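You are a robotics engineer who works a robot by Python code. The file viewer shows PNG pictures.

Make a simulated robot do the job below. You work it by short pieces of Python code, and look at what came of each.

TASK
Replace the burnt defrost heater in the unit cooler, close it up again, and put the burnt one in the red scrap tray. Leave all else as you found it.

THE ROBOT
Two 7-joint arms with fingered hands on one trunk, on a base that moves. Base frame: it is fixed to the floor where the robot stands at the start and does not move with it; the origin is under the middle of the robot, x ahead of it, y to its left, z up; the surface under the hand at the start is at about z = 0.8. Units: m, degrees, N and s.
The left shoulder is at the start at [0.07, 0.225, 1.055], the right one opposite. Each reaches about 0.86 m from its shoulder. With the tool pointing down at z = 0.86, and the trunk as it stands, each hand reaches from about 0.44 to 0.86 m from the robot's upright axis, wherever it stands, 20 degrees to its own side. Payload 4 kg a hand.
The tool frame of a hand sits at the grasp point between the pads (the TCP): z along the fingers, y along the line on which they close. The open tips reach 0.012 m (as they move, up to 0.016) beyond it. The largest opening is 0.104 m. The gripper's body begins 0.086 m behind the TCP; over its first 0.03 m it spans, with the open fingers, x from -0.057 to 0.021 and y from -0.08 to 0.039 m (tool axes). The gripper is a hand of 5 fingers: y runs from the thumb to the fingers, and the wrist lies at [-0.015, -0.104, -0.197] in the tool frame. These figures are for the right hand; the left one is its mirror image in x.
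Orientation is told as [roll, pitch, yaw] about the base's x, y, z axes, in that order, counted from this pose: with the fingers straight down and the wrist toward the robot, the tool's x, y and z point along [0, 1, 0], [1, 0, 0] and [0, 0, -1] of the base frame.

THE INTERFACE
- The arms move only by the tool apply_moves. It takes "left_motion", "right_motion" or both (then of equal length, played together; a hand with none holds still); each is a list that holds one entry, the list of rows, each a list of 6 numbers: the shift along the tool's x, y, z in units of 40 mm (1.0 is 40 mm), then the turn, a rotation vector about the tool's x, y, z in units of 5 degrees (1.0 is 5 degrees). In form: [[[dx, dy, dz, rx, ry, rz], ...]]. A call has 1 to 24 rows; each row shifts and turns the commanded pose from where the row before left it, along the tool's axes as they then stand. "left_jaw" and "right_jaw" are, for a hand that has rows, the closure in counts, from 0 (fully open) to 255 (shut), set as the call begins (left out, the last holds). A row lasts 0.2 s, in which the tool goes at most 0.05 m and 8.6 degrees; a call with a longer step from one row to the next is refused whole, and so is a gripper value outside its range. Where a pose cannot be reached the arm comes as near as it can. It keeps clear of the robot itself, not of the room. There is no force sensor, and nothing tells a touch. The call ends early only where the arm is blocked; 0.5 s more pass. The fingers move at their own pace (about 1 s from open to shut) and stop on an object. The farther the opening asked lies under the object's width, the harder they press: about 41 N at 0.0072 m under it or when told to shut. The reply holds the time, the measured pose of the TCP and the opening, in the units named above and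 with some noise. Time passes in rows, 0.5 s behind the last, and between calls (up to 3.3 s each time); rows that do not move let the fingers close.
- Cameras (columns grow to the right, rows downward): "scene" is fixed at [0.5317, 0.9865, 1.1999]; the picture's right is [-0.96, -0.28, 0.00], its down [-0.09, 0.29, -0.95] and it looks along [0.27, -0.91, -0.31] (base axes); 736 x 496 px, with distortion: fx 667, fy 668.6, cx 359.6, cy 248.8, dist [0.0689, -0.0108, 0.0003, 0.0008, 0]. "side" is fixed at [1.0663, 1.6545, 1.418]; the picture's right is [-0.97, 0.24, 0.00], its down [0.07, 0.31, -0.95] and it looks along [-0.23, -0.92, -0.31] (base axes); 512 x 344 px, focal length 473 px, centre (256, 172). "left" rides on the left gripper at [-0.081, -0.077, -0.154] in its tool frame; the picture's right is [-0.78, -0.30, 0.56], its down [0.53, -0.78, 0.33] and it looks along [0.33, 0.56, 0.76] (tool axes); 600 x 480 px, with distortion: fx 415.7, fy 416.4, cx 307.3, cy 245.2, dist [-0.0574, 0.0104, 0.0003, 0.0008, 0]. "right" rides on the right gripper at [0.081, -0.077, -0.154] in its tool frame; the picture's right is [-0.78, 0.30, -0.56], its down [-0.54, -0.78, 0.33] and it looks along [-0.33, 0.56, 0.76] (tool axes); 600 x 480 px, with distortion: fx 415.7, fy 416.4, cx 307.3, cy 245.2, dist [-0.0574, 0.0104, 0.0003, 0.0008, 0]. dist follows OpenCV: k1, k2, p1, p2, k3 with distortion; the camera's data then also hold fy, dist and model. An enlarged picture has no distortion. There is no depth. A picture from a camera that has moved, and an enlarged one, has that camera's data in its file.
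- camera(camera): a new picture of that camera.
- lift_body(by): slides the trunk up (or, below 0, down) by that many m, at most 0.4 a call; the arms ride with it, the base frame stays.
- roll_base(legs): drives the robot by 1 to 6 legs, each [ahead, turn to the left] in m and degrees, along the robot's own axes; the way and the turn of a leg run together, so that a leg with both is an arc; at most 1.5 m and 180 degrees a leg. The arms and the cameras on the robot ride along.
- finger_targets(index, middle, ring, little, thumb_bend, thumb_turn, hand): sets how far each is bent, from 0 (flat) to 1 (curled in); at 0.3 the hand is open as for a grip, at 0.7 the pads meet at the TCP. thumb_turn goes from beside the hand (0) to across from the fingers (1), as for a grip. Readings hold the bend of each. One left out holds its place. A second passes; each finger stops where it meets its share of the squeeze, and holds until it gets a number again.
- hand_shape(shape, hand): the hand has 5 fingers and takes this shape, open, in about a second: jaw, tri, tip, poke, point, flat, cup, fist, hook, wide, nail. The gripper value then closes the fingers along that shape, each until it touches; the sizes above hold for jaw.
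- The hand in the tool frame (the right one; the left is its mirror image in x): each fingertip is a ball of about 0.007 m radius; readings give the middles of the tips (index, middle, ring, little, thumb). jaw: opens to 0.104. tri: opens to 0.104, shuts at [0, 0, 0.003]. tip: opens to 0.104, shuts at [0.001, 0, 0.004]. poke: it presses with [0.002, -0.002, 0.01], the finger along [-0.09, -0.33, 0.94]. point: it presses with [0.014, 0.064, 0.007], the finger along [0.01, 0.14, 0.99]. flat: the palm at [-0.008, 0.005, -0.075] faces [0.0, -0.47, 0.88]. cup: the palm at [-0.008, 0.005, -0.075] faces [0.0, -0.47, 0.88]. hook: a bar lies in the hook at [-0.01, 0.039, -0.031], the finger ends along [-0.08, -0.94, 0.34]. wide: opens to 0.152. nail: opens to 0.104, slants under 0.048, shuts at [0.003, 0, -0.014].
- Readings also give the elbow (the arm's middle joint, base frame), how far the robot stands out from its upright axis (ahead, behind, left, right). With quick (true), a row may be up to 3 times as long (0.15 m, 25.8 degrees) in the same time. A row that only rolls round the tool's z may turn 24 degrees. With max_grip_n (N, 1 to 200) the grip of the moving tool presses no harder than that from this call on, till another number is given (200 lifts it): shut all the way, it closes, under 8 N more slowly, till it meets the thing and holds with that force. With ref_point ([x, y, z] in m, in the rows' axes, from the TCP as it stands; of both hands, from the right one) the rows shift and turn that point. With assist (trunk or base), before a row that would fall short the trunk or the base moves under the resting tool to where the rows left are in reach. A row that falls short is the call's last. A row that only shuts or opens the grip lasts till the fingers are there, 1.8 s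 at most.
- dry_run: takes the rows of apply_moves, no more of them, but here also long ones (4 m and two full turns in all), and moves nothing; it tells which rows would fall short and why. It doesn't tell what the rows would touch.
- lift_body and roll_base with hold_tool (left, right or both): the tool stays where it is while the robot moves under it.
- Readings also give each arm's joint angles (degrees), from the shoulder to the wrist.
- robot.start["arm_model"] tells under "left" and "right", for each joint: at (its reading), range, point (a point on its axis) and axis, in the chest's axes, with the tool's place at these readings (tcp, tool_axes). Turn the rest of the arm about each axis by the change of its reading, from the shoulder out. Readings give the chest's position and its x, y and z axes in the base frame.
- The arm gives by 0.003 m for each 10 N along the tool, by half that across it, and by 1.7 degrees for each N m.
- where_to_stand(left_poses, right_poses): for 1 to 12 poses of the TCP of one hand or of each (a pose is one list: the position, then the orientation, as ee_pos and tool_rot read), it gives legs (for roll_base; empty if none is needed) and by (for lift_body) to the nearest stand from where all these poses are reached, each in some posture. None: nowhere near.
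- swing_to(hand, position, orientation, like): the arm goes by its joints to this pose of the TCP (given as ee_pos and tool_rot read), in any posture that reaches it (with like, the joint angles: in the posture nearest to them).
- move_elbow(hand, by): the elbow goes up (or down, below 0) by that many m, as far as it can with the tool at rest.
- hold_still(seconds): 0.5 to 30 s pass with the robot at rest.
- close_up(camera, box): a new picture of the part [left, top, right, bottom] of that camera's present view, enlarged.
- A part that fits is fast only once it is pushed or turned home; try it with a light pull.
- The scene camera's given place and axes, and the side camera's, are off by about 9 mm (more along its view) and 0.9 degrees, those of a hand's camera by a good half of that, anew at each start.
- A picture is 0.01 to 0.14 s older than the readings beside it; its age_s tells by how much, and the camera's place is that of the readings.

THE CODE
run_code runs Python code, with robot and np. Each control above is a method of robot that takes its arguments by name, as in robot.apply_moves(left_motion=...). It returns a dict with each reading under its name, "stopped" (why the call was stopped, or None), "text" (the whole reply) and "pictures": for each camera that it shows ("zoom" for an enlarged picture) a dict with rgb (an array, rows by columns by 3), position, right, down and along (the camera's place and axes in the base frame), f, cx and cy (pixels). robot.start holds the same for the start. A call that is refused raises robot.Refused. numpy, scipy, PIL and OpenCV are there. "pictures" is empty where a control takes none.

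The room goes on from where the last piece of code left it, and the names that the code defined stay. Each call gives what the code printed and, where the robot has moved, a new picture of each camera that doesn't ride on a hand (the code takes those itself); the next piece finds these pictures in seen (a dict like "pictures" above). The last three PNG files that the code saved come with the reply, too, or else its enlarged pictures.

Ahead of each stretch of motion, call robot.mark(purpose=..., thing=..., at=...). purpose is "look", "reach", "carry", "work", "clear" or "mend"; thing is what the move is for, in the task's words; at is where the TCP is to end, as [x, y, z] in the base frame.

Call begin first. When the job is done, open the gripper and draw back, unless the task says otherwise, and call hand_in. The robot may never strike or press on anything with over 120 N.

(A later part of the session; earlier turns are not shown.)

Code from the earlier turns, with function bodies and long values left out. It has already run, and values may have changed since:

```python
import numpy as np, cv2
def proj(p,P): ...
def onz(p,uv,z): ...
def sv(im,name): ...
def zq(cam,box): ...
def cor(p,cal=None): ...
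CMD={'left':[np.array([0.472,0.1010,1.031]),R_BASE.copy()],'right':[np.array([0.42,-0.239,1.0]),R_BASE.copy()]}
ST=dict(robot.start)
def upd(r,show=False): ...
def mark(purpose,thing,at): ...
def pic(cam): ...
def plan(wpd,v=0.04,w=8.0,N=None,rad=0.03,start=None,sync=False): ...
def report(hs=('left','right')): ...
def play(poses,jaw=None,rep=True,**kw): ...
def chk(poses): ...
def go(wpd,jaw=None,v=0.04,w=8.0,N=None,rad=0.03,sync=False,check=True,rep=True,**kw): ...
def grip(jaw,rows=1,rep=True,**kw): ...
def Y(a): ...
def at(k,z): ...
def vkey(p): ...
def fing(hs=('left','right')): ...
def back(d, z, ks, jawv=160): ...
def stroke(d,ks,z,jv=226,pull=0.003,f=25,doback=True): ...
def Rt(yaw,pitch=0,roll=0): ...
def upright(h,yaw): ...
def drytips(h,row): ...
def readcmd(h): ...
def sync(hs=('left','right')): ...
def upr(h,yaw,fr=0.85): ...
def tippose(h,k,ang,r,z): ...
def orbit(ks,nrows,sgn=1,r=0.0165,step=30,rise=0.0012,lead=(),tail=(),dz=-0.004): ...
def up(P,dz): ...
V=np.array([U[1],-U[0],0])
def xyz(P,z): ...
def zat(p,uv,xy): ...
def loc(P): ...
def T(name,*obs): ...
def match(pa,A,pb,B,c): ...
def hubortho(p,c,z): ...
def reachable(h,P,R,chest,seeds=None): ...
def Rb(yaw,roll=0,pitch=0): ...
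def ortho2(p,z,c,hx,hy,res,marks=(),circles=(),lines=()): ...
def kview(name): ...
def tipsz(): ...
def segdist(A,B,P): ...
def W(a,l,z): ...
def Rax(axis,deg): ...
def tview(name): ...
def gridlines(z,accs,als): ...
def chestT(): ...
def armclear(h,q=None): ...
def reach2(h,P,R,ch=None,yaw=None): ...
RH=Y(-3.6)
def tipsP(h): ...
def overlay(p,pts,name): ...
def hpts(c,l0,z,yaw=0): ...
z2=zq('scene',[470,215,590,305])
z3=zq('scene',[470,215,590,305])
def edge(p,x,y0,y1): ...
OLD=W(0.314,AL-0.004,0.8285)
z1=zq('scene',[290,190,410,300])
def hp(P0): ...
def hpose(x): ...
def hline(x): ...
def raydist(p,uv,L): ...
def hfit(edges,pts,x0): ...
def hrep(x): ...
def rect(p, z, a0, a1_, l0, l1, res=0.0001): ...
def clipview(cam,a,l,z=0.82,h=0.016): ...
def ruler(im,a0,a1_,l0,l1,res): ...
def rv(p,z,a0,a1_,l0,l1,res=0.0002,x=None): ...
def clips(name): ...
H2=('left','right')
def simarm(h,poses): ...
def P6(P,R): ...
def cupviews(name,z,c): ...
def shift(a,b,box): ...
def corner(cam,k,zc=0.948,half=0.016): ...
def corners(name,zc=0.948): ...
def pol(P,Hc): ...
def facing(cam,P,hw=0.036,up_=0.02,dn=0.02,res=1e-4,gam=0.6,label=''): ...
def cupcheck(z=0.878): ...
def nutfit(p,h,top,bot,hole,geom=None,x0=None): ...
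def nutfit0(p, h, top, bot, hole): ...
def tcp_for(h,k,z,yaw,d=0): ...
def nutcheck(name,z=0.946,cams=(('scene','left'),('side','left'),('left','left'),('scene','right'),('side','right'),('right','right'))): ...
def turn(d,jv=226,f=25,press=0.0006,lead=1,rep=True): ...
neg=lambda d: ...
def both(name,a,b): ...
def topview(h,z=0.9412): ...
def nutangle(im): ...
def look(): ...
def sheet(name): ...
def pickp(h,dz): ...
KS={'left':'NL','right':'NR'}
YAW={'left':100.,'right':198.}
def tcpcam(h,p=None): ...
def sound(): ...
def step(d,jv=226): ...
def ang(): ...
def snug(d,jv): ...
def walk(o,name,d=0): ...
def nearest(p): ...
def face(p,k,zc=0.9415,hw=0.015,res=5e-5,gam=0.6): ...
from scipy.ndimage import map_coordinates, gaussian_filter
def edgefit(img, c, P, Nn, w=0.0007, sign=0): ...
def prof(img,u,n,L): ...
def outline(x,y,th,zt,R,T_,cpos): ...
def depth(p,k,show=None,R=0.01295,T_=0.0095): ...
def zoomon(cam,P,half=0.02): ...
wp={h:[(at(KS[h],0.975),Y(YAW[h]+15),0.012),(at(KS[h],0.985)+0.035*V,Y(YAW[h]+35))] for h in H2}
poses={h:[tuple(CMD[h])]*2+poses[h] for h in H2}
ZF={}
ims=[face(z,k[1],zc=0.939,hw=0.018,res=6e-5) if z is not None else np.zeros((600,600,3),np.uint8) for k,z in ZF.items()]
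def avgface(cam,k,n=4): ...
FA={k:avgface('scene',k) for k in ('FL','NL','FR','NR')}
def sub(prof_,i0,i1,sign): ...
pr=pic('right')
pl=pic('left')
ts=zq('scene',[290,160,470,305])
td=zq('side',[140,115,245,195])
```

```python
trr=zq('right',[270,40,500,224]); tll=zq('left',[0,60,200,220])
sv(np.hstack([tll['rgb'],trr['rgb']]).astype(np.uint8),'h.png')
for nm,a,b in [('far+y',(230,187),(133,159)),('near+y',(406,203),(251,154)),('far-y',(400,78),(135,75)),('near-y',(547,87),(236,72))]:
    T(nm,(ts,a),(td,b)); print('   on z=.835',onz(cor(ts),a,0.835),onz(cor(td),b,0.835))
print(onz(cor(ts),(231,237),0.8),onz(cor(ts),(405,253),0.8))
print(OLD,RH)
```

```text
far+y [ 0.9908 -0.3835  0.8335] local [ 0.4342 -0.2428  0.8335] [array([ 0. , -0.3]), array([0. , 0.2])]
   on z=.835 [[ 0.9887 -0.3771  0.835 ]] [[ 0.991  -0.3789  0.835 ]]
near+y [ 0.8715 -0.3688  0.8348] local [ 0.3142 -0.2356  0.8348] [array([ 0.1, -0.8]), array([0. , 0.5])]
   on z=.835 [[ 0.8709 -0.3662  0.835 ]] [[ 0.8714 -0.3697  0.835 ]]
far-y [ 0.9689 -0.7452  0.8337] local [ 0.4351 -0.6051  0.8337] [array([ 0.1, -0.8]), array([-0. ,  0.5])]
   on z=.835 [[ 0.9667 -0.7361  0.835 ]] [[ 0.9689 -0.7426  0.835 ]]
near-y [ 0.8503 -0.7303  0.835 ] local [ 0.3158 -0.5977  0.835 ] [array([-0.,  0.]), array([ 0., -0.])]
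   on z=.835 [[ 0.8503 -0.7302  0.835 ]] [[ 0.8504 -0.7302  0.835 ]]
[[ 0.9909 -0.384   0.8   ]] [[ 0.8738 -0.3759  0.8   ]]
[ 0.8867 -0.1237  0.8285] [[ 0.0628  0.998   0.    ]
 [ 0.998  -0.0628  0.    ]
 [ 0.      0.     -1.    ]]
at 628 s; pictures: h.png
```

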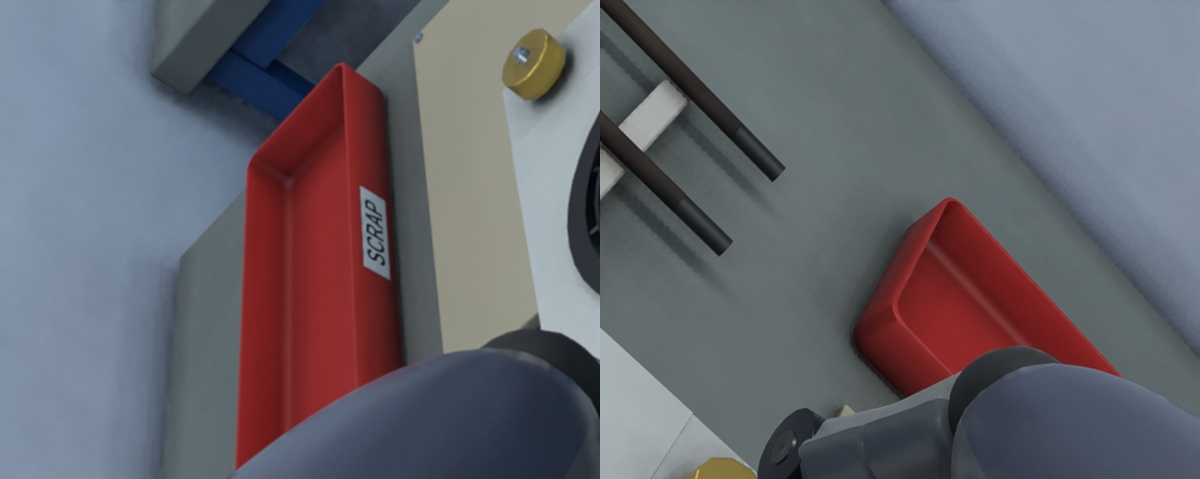

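```python
sv(np.hstack([np.asarray(p['rgb']).astype(np.uint8)[:499,:736] for p in (z1,z3)]),'a.png')
for p in (z1,z2,z3): print(p['cam'],p['f'],p['rgb'].shape)
t2=zq('scene',[330,170,452,252]); sv(np.asarray(t2['rgb']).astype(np.uint8),'b.png')
sv(rv(trr,0.835,0.30,0.45,-0.33,-0.21,0.00015),'c.png')
```

```text
scene 3034.4 (499, 736, 3)
scene 3716.9 (499, 736, 3)
scene 3716.9 (499, 736, 3)
at 628 s; pictures: a.png, b.png, c.png
```

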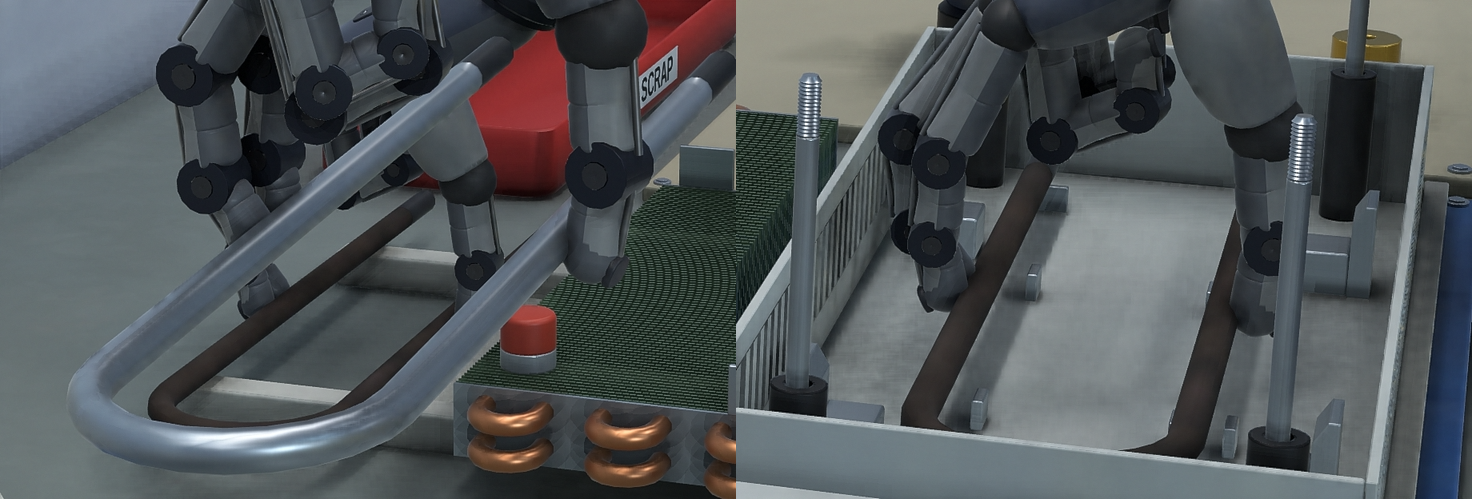

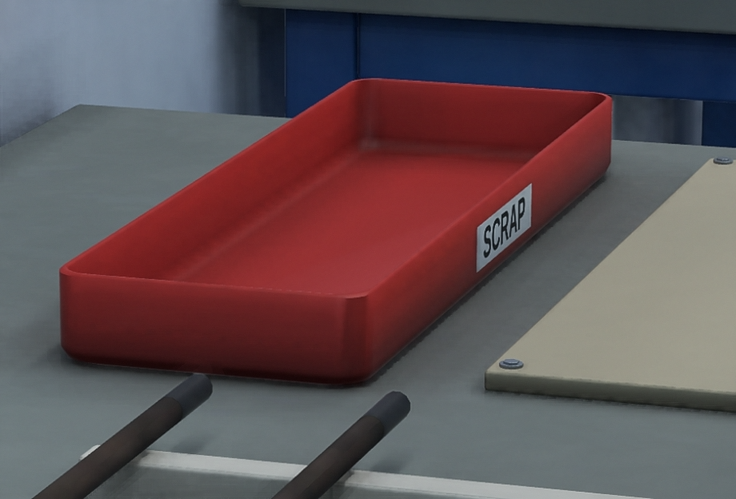

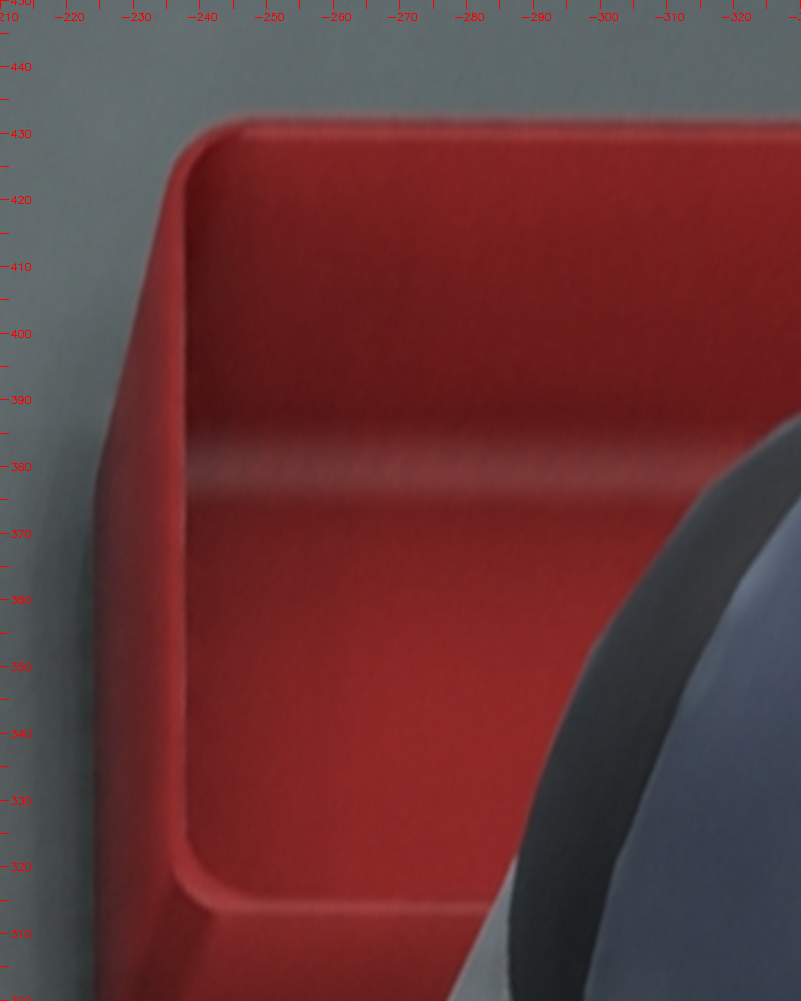

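```python
TR=W(0.3725,-0.412,0.832)
print(TR)
for b in (0.09,0.11,0.13,0.15,0.17):
    print(b,[reach2('right',P,RH,(b,0,1.055),0) for P in (xyz(OLD,0.8285),xyz(OLD,0.89),TR,up(TR,0.06))])
print(robot.where_to_stand(right_poses=[list(map(float,P))+[0,0,-3.6] for P in (xyz(OLD,0.8285),xyz(OLD,0.89),TR,up(TR,0.06))])['text'])
a=rv(ts,0.821,0.24,0.39,-0.18,0.20,0.0003); b=rv(td,0.821,0.24,0.39,-0.18,0.20,0.0003); c_=rv(trr,0.821,0.24,0.39,-0.18,0.20,0.0003)
sv(np.vstack([a,b,c_]),'a.png')
```

```text
[ 0.9186 -0.5486  0.832 ]
0.09 [np.float64(0.0), np.float64(0.0), np.float64(95.7), np.float64(90.7)]
0.11 [np.float64(0.0), np.float64(0.0), np.float64(70.5), np.float64(72.8)]
0.13 [np.float64(0.2), np.float64(0.2), np.float64(58.6), np.float64(55.7)]
0.15 [np.float64(0.0), np.float64(0.0), np.float64(41.2), np.float64(39.4)]
0.17 [np.float64(0.0), np.float64(0.0), np.float64(20.8), np.float64(19.0)]
legs: [[0.0, -18.4], [0.2372, 0.0], [0.0, 18.4]]
by: 0.0
at 628 s; pictures: scene, side, a.png
```

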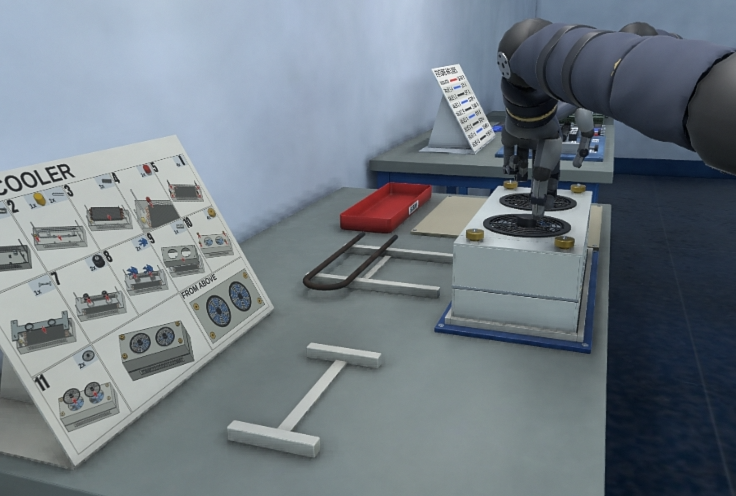

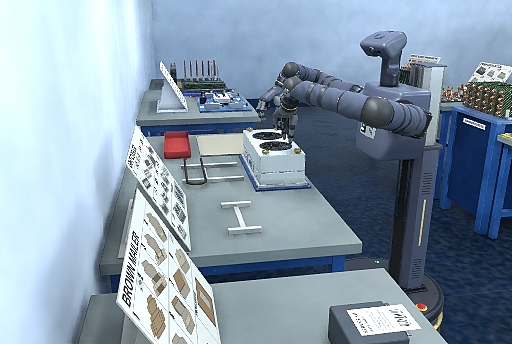

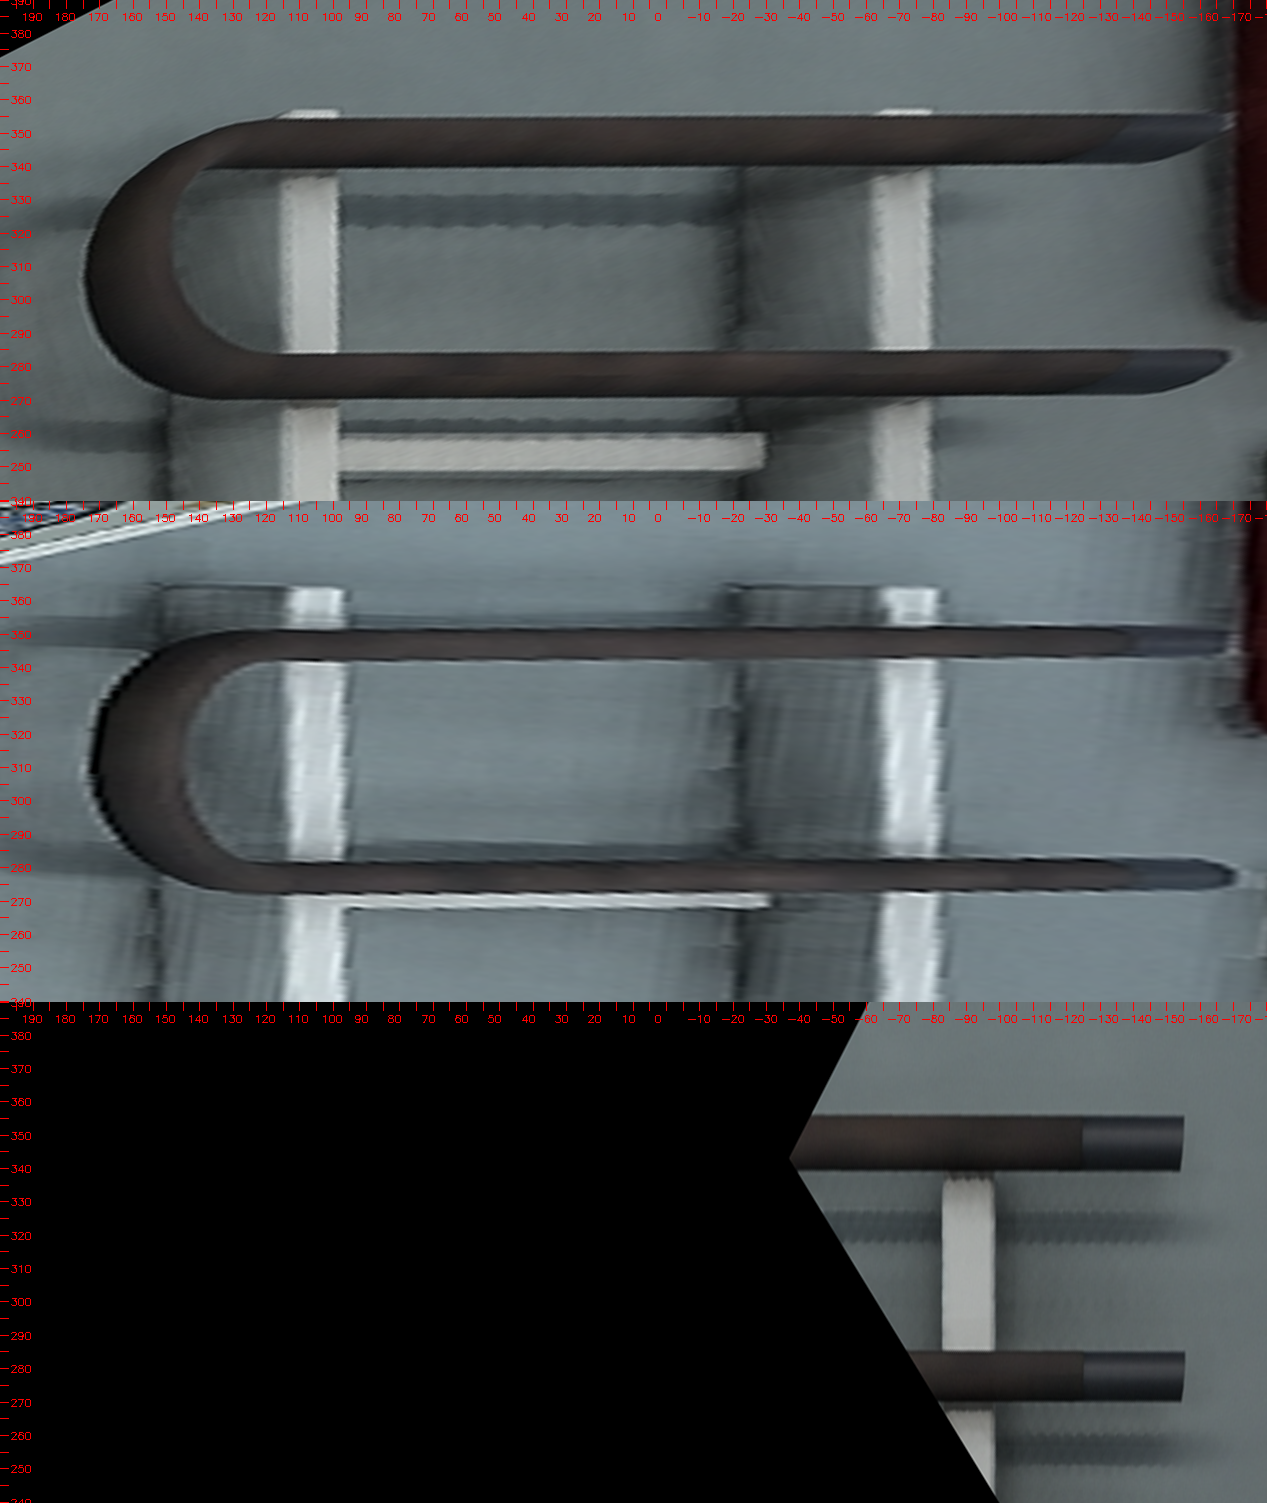

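```python
OLD=W(0.3126,0.009,0.8280)
for b,y,hd in ((0.19,0,0),(0.20,0,0),(0.21,0,0),(0.22,0,0),(0.17,0.005,15),(0.18,0.005,10)):
    print(b,hd,[float(reach2('right',P,RH,(b,y,1.055),hd)) for P in (OLD,xyz(OLD,0.89),TR,up(TR,0.06),up(TR,0.03)+[0.012,-0.005,0])])
z=zq('side',[300,150,480,330]); sv((255*(np.asarray(z['rgb'])/255.)**0.6).astype(np.uint8),'a.png')
c=cor(z); print([np.round(proj(c,P)[0]) for P in ([0.088,0,0.0],[0.358,0,0.1],[0.48,0,0.1],[0.46,0,0.8])])
print(ST['stands out'],ST['robot x, y, heading'])
```

```text
0.19 0 [0.2, 0.1, 3.5, 3.8, 13.3]
0.2 0 [0.1, 0.1, 0.2, 0.2, 6.4]
0.21 0 [0.1, 0.0, 0.2, 0.2, 0.2]
0.22 0 [0.0, 0.0, 0.1, 0.0, 0.0]
0.17 15 [0.0, 0.2, 0.1, 0.1, 2.6]
0.18 10 [0.0, 0.0, 0.1, 0.1, 3.1]
[array([253., 352.]), array([150., 333.]), array([100., 341.]), array([120.,  53.])]
[0.544, 0.27, 0.494, 0.612] [0.0879, -0.0013, -0.0]
at 628 s; pictures: a.png
```

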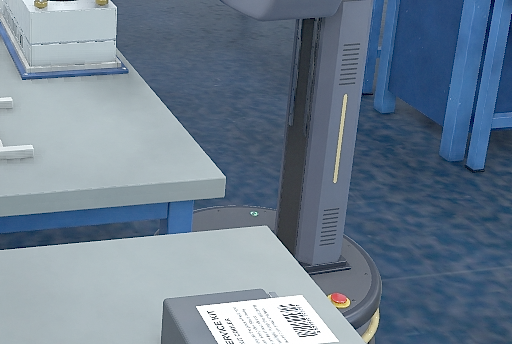

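```python
mark('reach','burnt heater',OLD)
r=upd(robot.roll_base(legs=[[0.127,0]])); print(ST['robot x, y, heading'],ST['chest position']); sync(); report()
LREST=np.array([0.58,0.33,0.97])
wp={'right':[(np.array([0.80,-0.19,0.985]),Y(-1),0.06),(xyz(OLD,0.875),RH)],
    'left':[(np.array([0.65,0.20,0.99]),Y(-60),0.05),(LREST,Y(-25))]}
poses=plan(wp,v=0.04,w=8); print(len(poses['right']),chk(poses))
for h in H2: s=simarm(h,poses[h]+([(OLD,RH)] if h=='right' else [])); print(h,[(float(x[0]),float(x[1])) for x in s[0]],s[1])
```

```text
[0.2149, -0.0015, 0.3] [0.2157, 0.0007, 1.0607]
left cmd [0.6875 0.0673 0.984 ] [ -0.1  -0.1 -92.8] | err mm [ 0.1 -0.6 -0. ] deg [0.2 0.  0.1] gap 0.0374 q [108.7, 40.9, -93.5, 100.1, 126.8, -65.5, -36.9]
right cmd [ 0.666  -0.2886  0.9846] [ 0.  -0.1  5.3] | err mm [-0.6 -0.  -0.4] deg [-0. -0.  0.] gap 0.0386 q [126.6, 77.1, -104.1, 128.6, 82.8, -76.3, 47.8]
11 True
left [(0.0, 0.272), (0.0, 0.282), (0.0, 0.297), (0.0, 0.31), (0.0, 0.31), (0.0, 0.31), (0.0, 0.31), (0.0, 0.31), (0.0, 0.31), (0.0, 0.31), (0.2, 0.31)] ('elbow', array([0.2629, 0.5551, 1.0405]), 'wrist', array([0.4917, 0.3876, 1.1673]), {'FL': np.float64(0.413), 'NL': np.float64(0.31), 'FR': np.float64(0.631), 'NR': np.float64(0.57)})
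right [(0.0, 0.235), (0.0, 0.231), (0.0, 0.225), (0.0, 0.219), (0.0, 0.213), (0.0, 0.205), (0.0, 0.197), (0.0, 0.187), (0.0, 0.176), (0.0, 0.167), (0.2, 0.164), (0.0, 0.137)] ('elbow', array([ 0.5838, -0.36  ,  1.1059]), 'wrist', array([ 0.78  , -0.133 ,  1.0253]), {'FL': np.float64(0.25), 'NL': np.float64(0.335), 'FR': np.float64(0.137), 'NR': np.float64(0.15)})
at 630 s; pictures: scene, side
```

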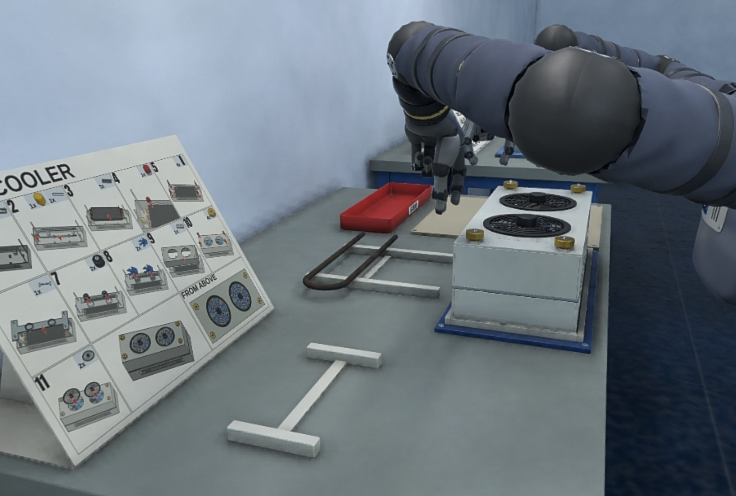

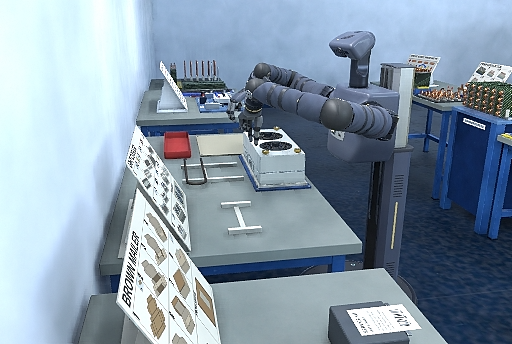

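```python
mark('reach','burnt heater',OLD)
go(wp,{'right':18,'left':60},v=0.04,w=8)
pr=pic('right'); sv(np.asarray(pr['rgb']).astype(np.uint8),'h.png')
sv(rv(pr,0.821,0.25,0.38,-0.18,0.20,0.0003),'a.png')
```

```text
right cmd [ 0.8853 -0.1246  0.875 ] [ 0.   0.  -3.6] | err mm [2.1 0.  0.7] deg [-0.1  0.3  0.3] gap 0.097 q [104.3, 28.2, -108.9, 83.8, 69.7, -61.6, 67.4]
left cmd [0.58 0.33 0.97] [  0.   0. -25.] | err mm [1.4 1.  1.5] deg [ 0.3  0.1 -0.2] gap 0.0808 q [122.2, 98.1, -93.4, 134.2, 98.5, -77.3, 13.7]
at 632 s; pictures: scene, side, h.png, a.png
```

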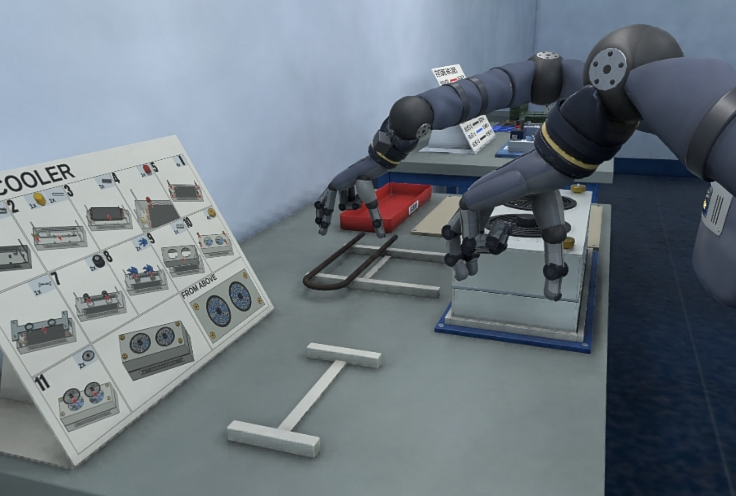

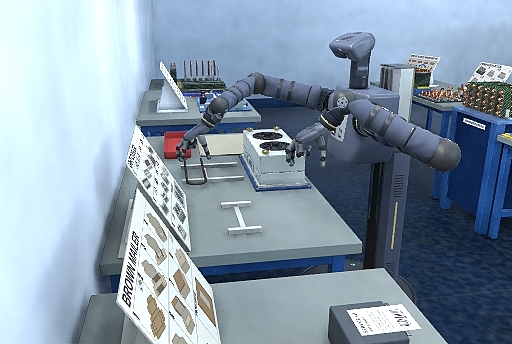

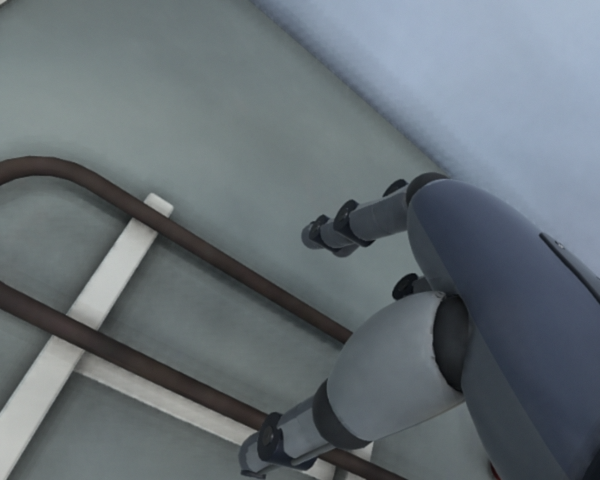

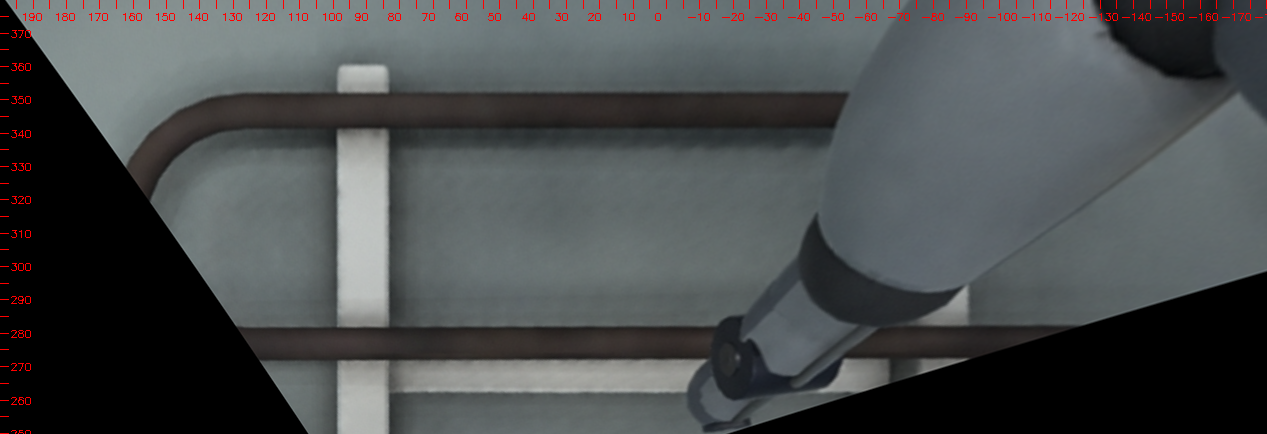

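```python
OLD=W(0.312,0.009,0.8280)
poses=plan({'right':[(OLD,RH)]},v=0.02); n=len(poses['right'])
print(play(poses)); print(grip({'right':82},rows=2,max_grip_n=14)); tipsz()
def sidev(p,l,a0,a1_,z0,z1_,res=1e-4,gam=0.6):
    c=cor(p); A_,Z_=np.meshgrid(np.arange(a1_,a0,-res),np.arange(z1_,z0,-res)); X=W(0,l,0)+A_[...,None]*V+Z_[...,None]*np.array([0,0,1.])
    m=proj(c,X.reshape(-1,3)).reshape(A_.shape+(2,)).astype(np.float32); im=cv2.remap(np.asarray(p['rgb']).astype(np.uint8),m[...,0],m[...,1],cv2.INTER_CUBIC); im=np.clip((im/255.)**gam*255,0,255).astype(np.uint8)
    for a in np.arange(np.ceil(a0*200)/200,a1_,0.005):
        x=int(round((a1_-a)/res)); cv2.line(im,(x,0),(x,8),(255,0,0),1)
        if round(a*1000)%10==0: cv2.putText(im,'%d'%round(a*1000),(x-14,22),0,0.4,(255,255,0),1)
    for z in np.arange(np.ceil(z0*200)/200,z1_,0.005):
        y=int(round((z1_-z)/res)); cv2.line(im,(0,y),(8,y),(255,0,0),1)
        if round(z*1000)%10==0: cv2.putText(im,'%d'%round(z*1000),(10,y+4),0,0.4,(255,255,0),1)
    return im
gd=zoomon('side',up(OLD,0.01),0.09); gs=zoomon('scene',up(OLD,0.01),0.09)
sv(np.vstack([sidev(gd,0.009,0.235,0.39,0.805,0.87),sidev(gs,0.009,0.235,0.39,0.805,0.87)]),'a.png')
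```

```text
right cmd [ 0.8847 -0.1246  0.828 ] [ 0.   0.  -3.6] | err mm [-0.3 -1.2  0.6] deg [-0.1  0.2  0.3] gap 0.097 q [99.7, 28.0, -110.9, 84.2, 64.3, -58.2, 71.6]
True
right cmd [ 0.8847 -0.1246  0.828 ] [ 0.   0.  -3.6] | err mm [-0.1 -0.3 -0.3] deg [-0.1  0.3  0.3] gap 0.0775 q [99.6, 28.0, -110.9, 84.1, 64.3, -58.1, 71.6]
True
left [[0.0215, 0.4184, 0.9678], [-0.0643, 0.4622, 0.9685]] [[-9.4, 47.6, 3.3], [9.5, 47.0, 3.9], [-0.4, -48.3, 2.8]]
right [[0.3579, 0.0166, 0.8222], [0.269, 0.0094, 0.8255]] [[7.7, 46.0, 5.2], [-9.1, 46.3, 4.5], [1.0, -42.9, 2.4]]
at 635 s; pictures: scene, side, a.png
```

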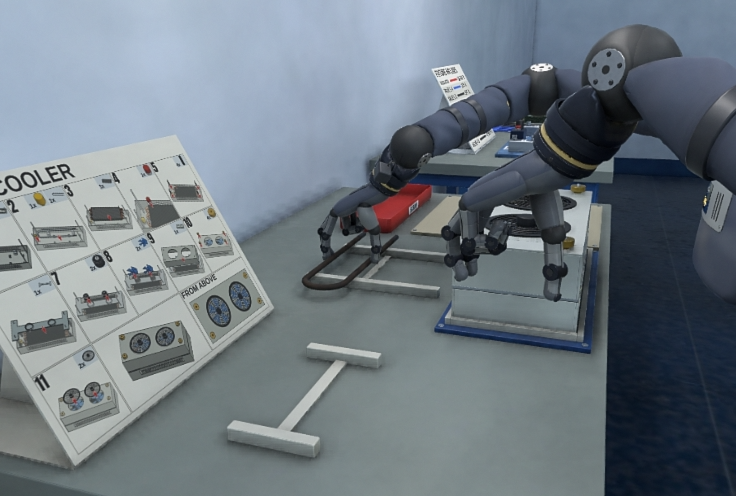

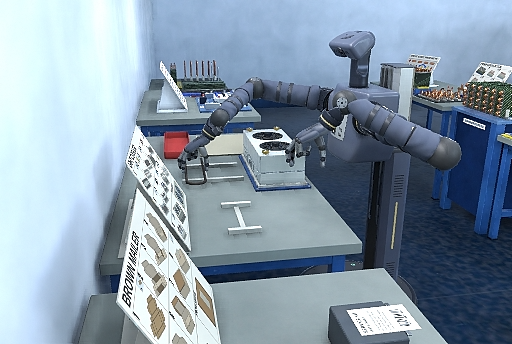

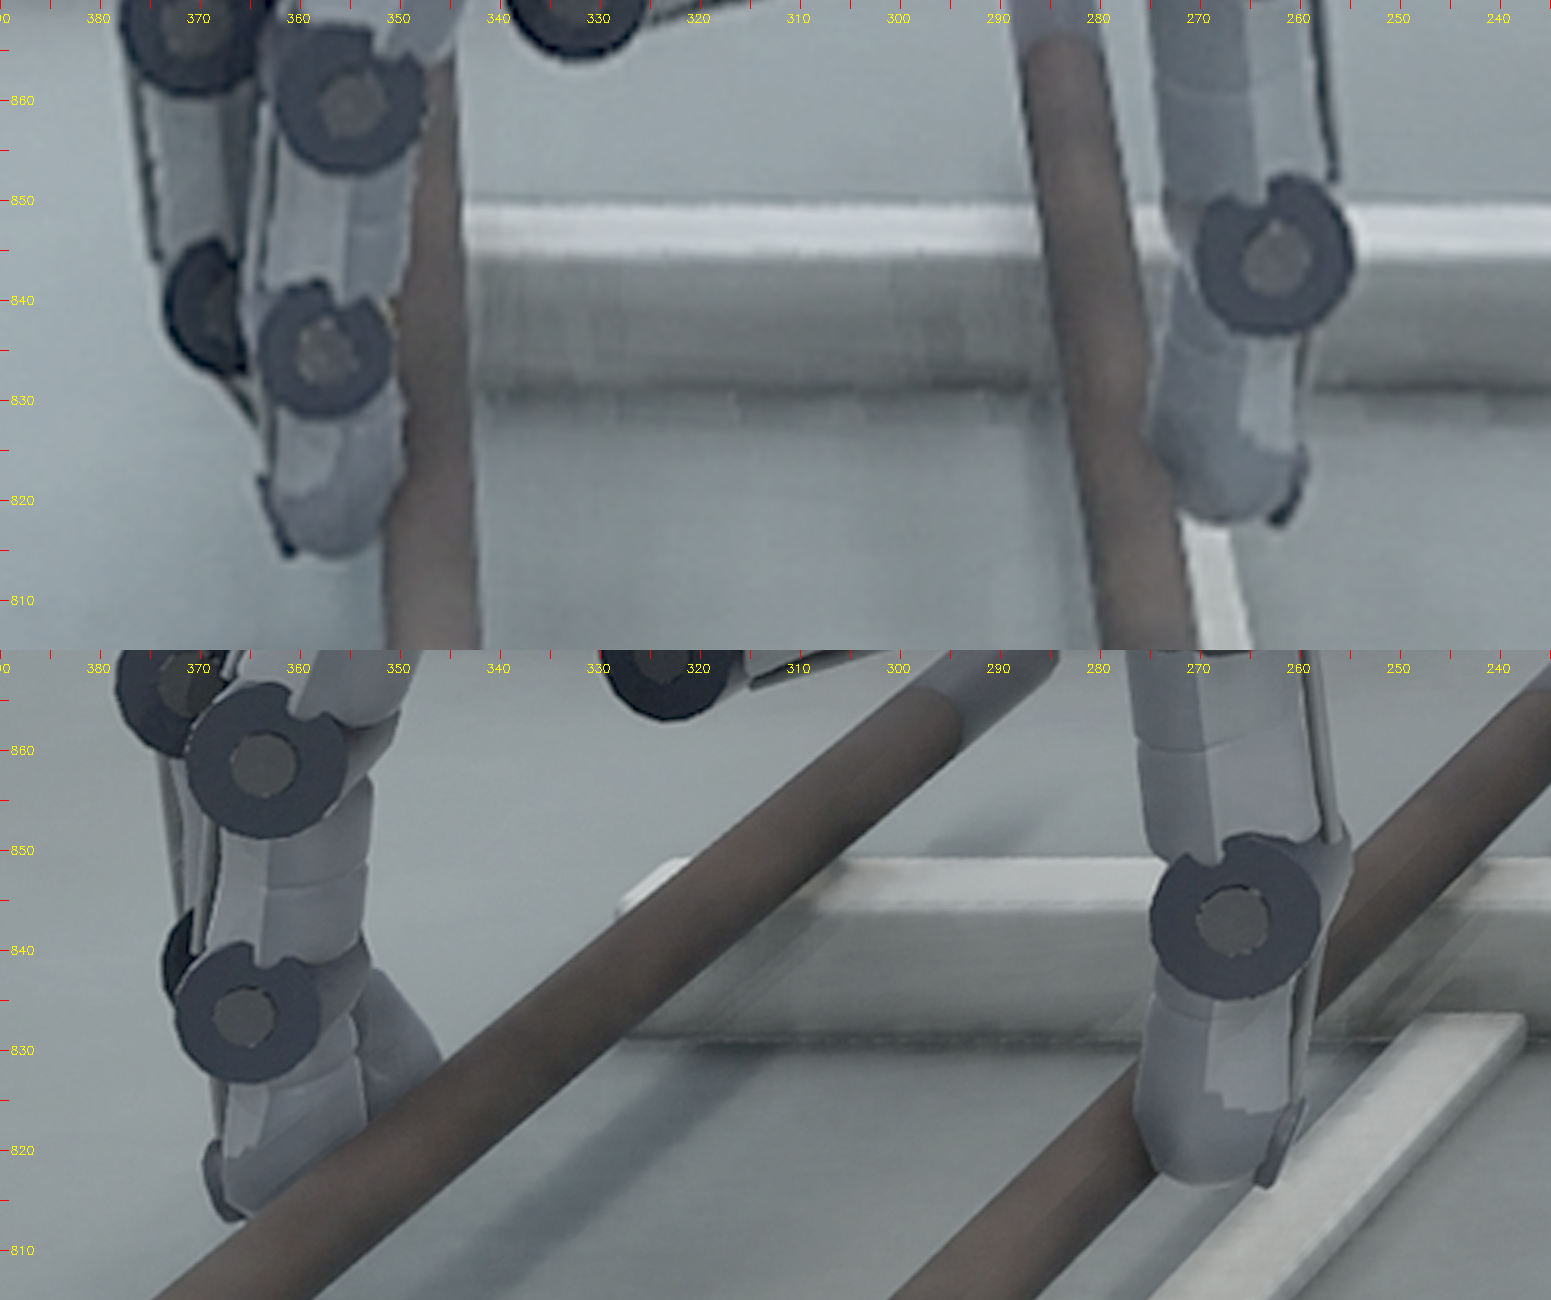

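```python
TR=W(0.3748,-0.412,0.857)
wp={'right':[(xyz(OLD,0.875),RH,0.025),(xyz(TR,0.875),RH,0.018),(TR,RH)]}
poses=plan(wp,v=[0.014,0.034,0.014]); print(len(poses['right']))
s=simarm('right',poses['right']+[(xyz(TR,0.817),RH)]); print([(float(x[0]),float(x[1])) for x in s[0]],s[1])
assert chk({'right':poses['right']+[(xyz(TR,0.817),RH)]}) and min(x[1] for x in s[0])>0.09
mark('carry','burnt heater',xyz(TR,0.818))
print(play(poses)); tipsz()
gd=zoomon('side',xyz(TR,0.85),0.1); gs=zoomon('scene',xyz(TR,0.85),0.22)
sv(sidev(gd,-0.412,0.295,0.455,0.80,0.90),'a.png'); sv(np.asarray(gs['rgb']).astype(np.uint8),'b.png'); pr=pic('right'); sv(np.asarray(pr['rgb']).astype(np.uint8),'h.png')
```

```text
19
[(0.0, 0.139), (0.2, 0.145), (0.0, 0.154), (0.0, 0.161), (0.0, 0.162), (0.0, 0.16), (0.0, 0.161), (0.0, 0.164), (0.0, 0.17), (0.0, 0.178), (0.0, 0.183), (0.0, 0.184), (0.0, 0.184), (0.0, 0.183), (0.1, 0.18), (0.1, 0.174), (0.0, 0.165), (0.0, 0.161), (0.0, 0.161), (0.1, 0.15)] ('elbow', array([ 0.5247, -0.4532,  1.0474]), 'wrist', array([ 0.8155, -0.5571,  1.0143]), {'FL': np.float64(0.469), 'NL': np.float64(0.396), 'FR': np.float64(0.208), 'NR': np.float64(0.15)})
right cmd [ 0.9209 -0.5487  0.857 ] [ 0.   0.  -3.6] | err mm [ 0.2  1.3 -0.3] deg [ 0.   0.2 -0.1] gap 0.0762 q [91.5, 48.4, -96.1, 33.7, 103.0, -52.0, -13.9]
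True
left [[0.0216, 0.4182, 0.968], [-0.0642, 0.4618, 0.9685]] [[-9.4, 47.6, 3.3], [9.5, 47.0, 3.9], [-0.4, -48.3, 2.8]]
right [[0.4209, -0.4031, 0.8513], [0.3326, -0.411, 0.8539]] [[7.7, 46.0, 5.2], [-8.2, 45.8, 3.4], [-0.4, -42.3, 2.9]]
at 640 s; pictures: scene, side, a.png, b.png, h.png
```

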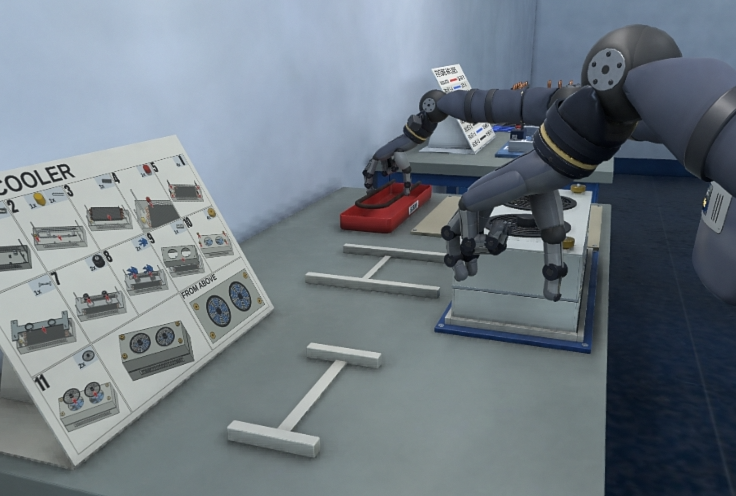

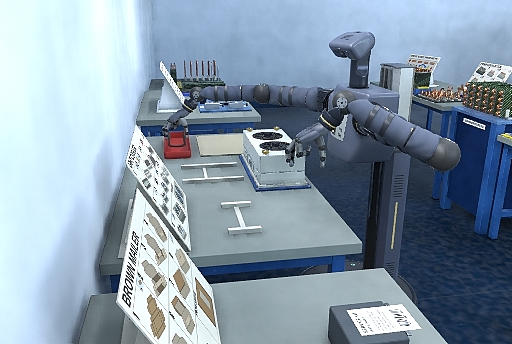

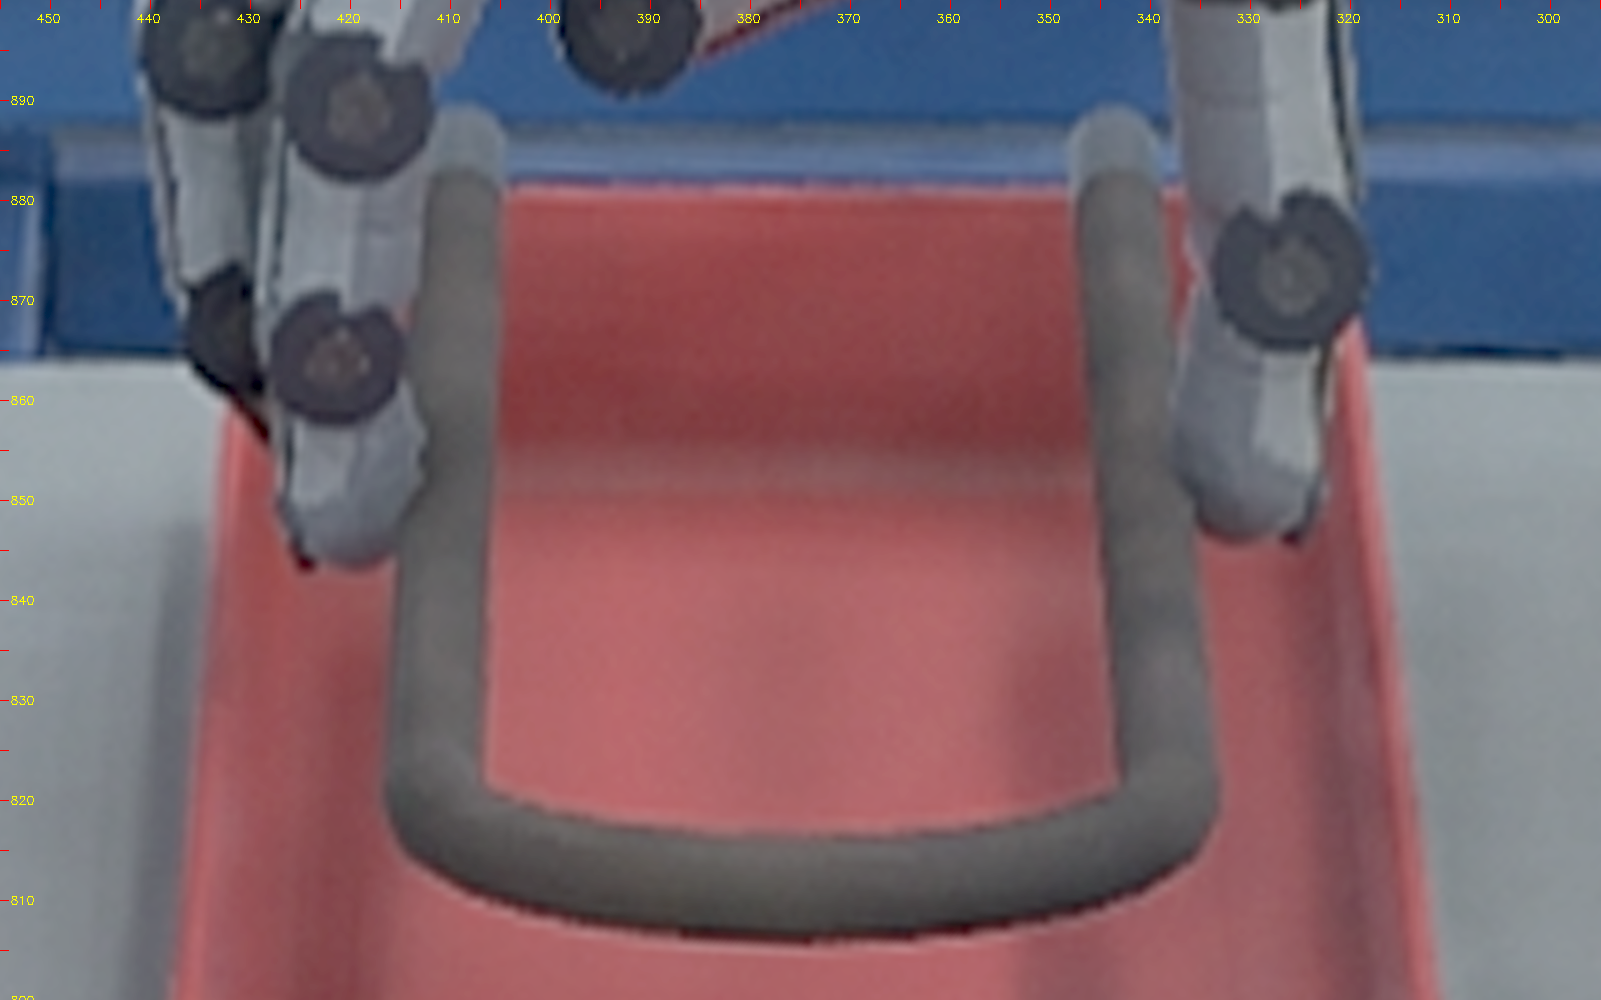

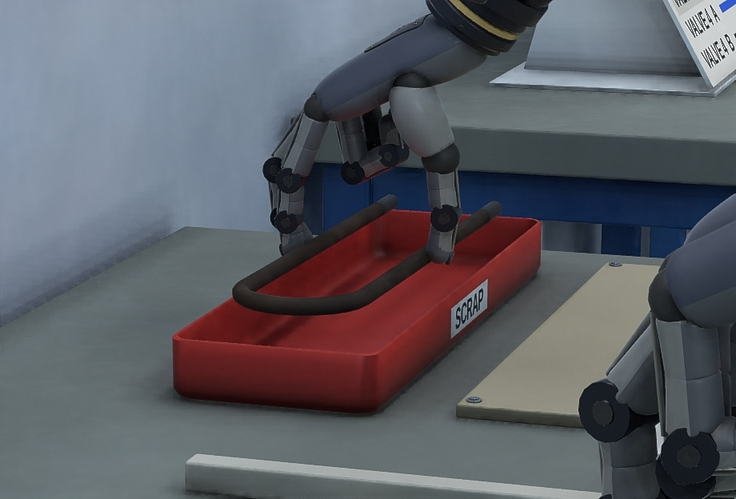

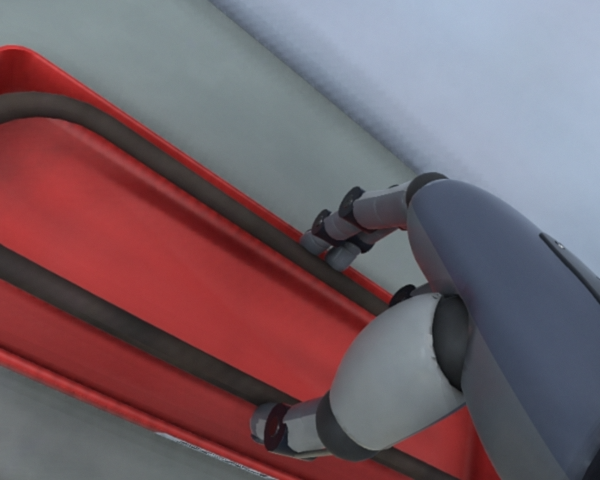

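```python
r=upd(robot.finger_targets(middle=0.03,hand='right')); print(ST['right_bend'],ST['right_fingertips'],ST['right_finger_gap'])
gd=zoomon('side',xyz(TR,0.85),0.1); gs=zoomon('scene',xyz(TR,0.85),0.22)
sv(sidev(gd,-0.412,0.295,0.51,0.80,0.92,res=1.4e-4),'a.png'); sv(np.asarray(gs['rgb']).astype(np.uint8),'b.png')
```

```text
[0.37, 0.22, 1.0, 1.0, 0.51, 0.99] [[0.0087, 0.0505, 0.004], [-0.0057, 0.0746, -0.0007], [-0.0252, -0.0038, -0.065], [-0.036, -0.0054, -0.0697], [0.0, -0.039, 0.0025]] 0.0742
at 641 s; pictures: scene, side, a.png, b.png
```

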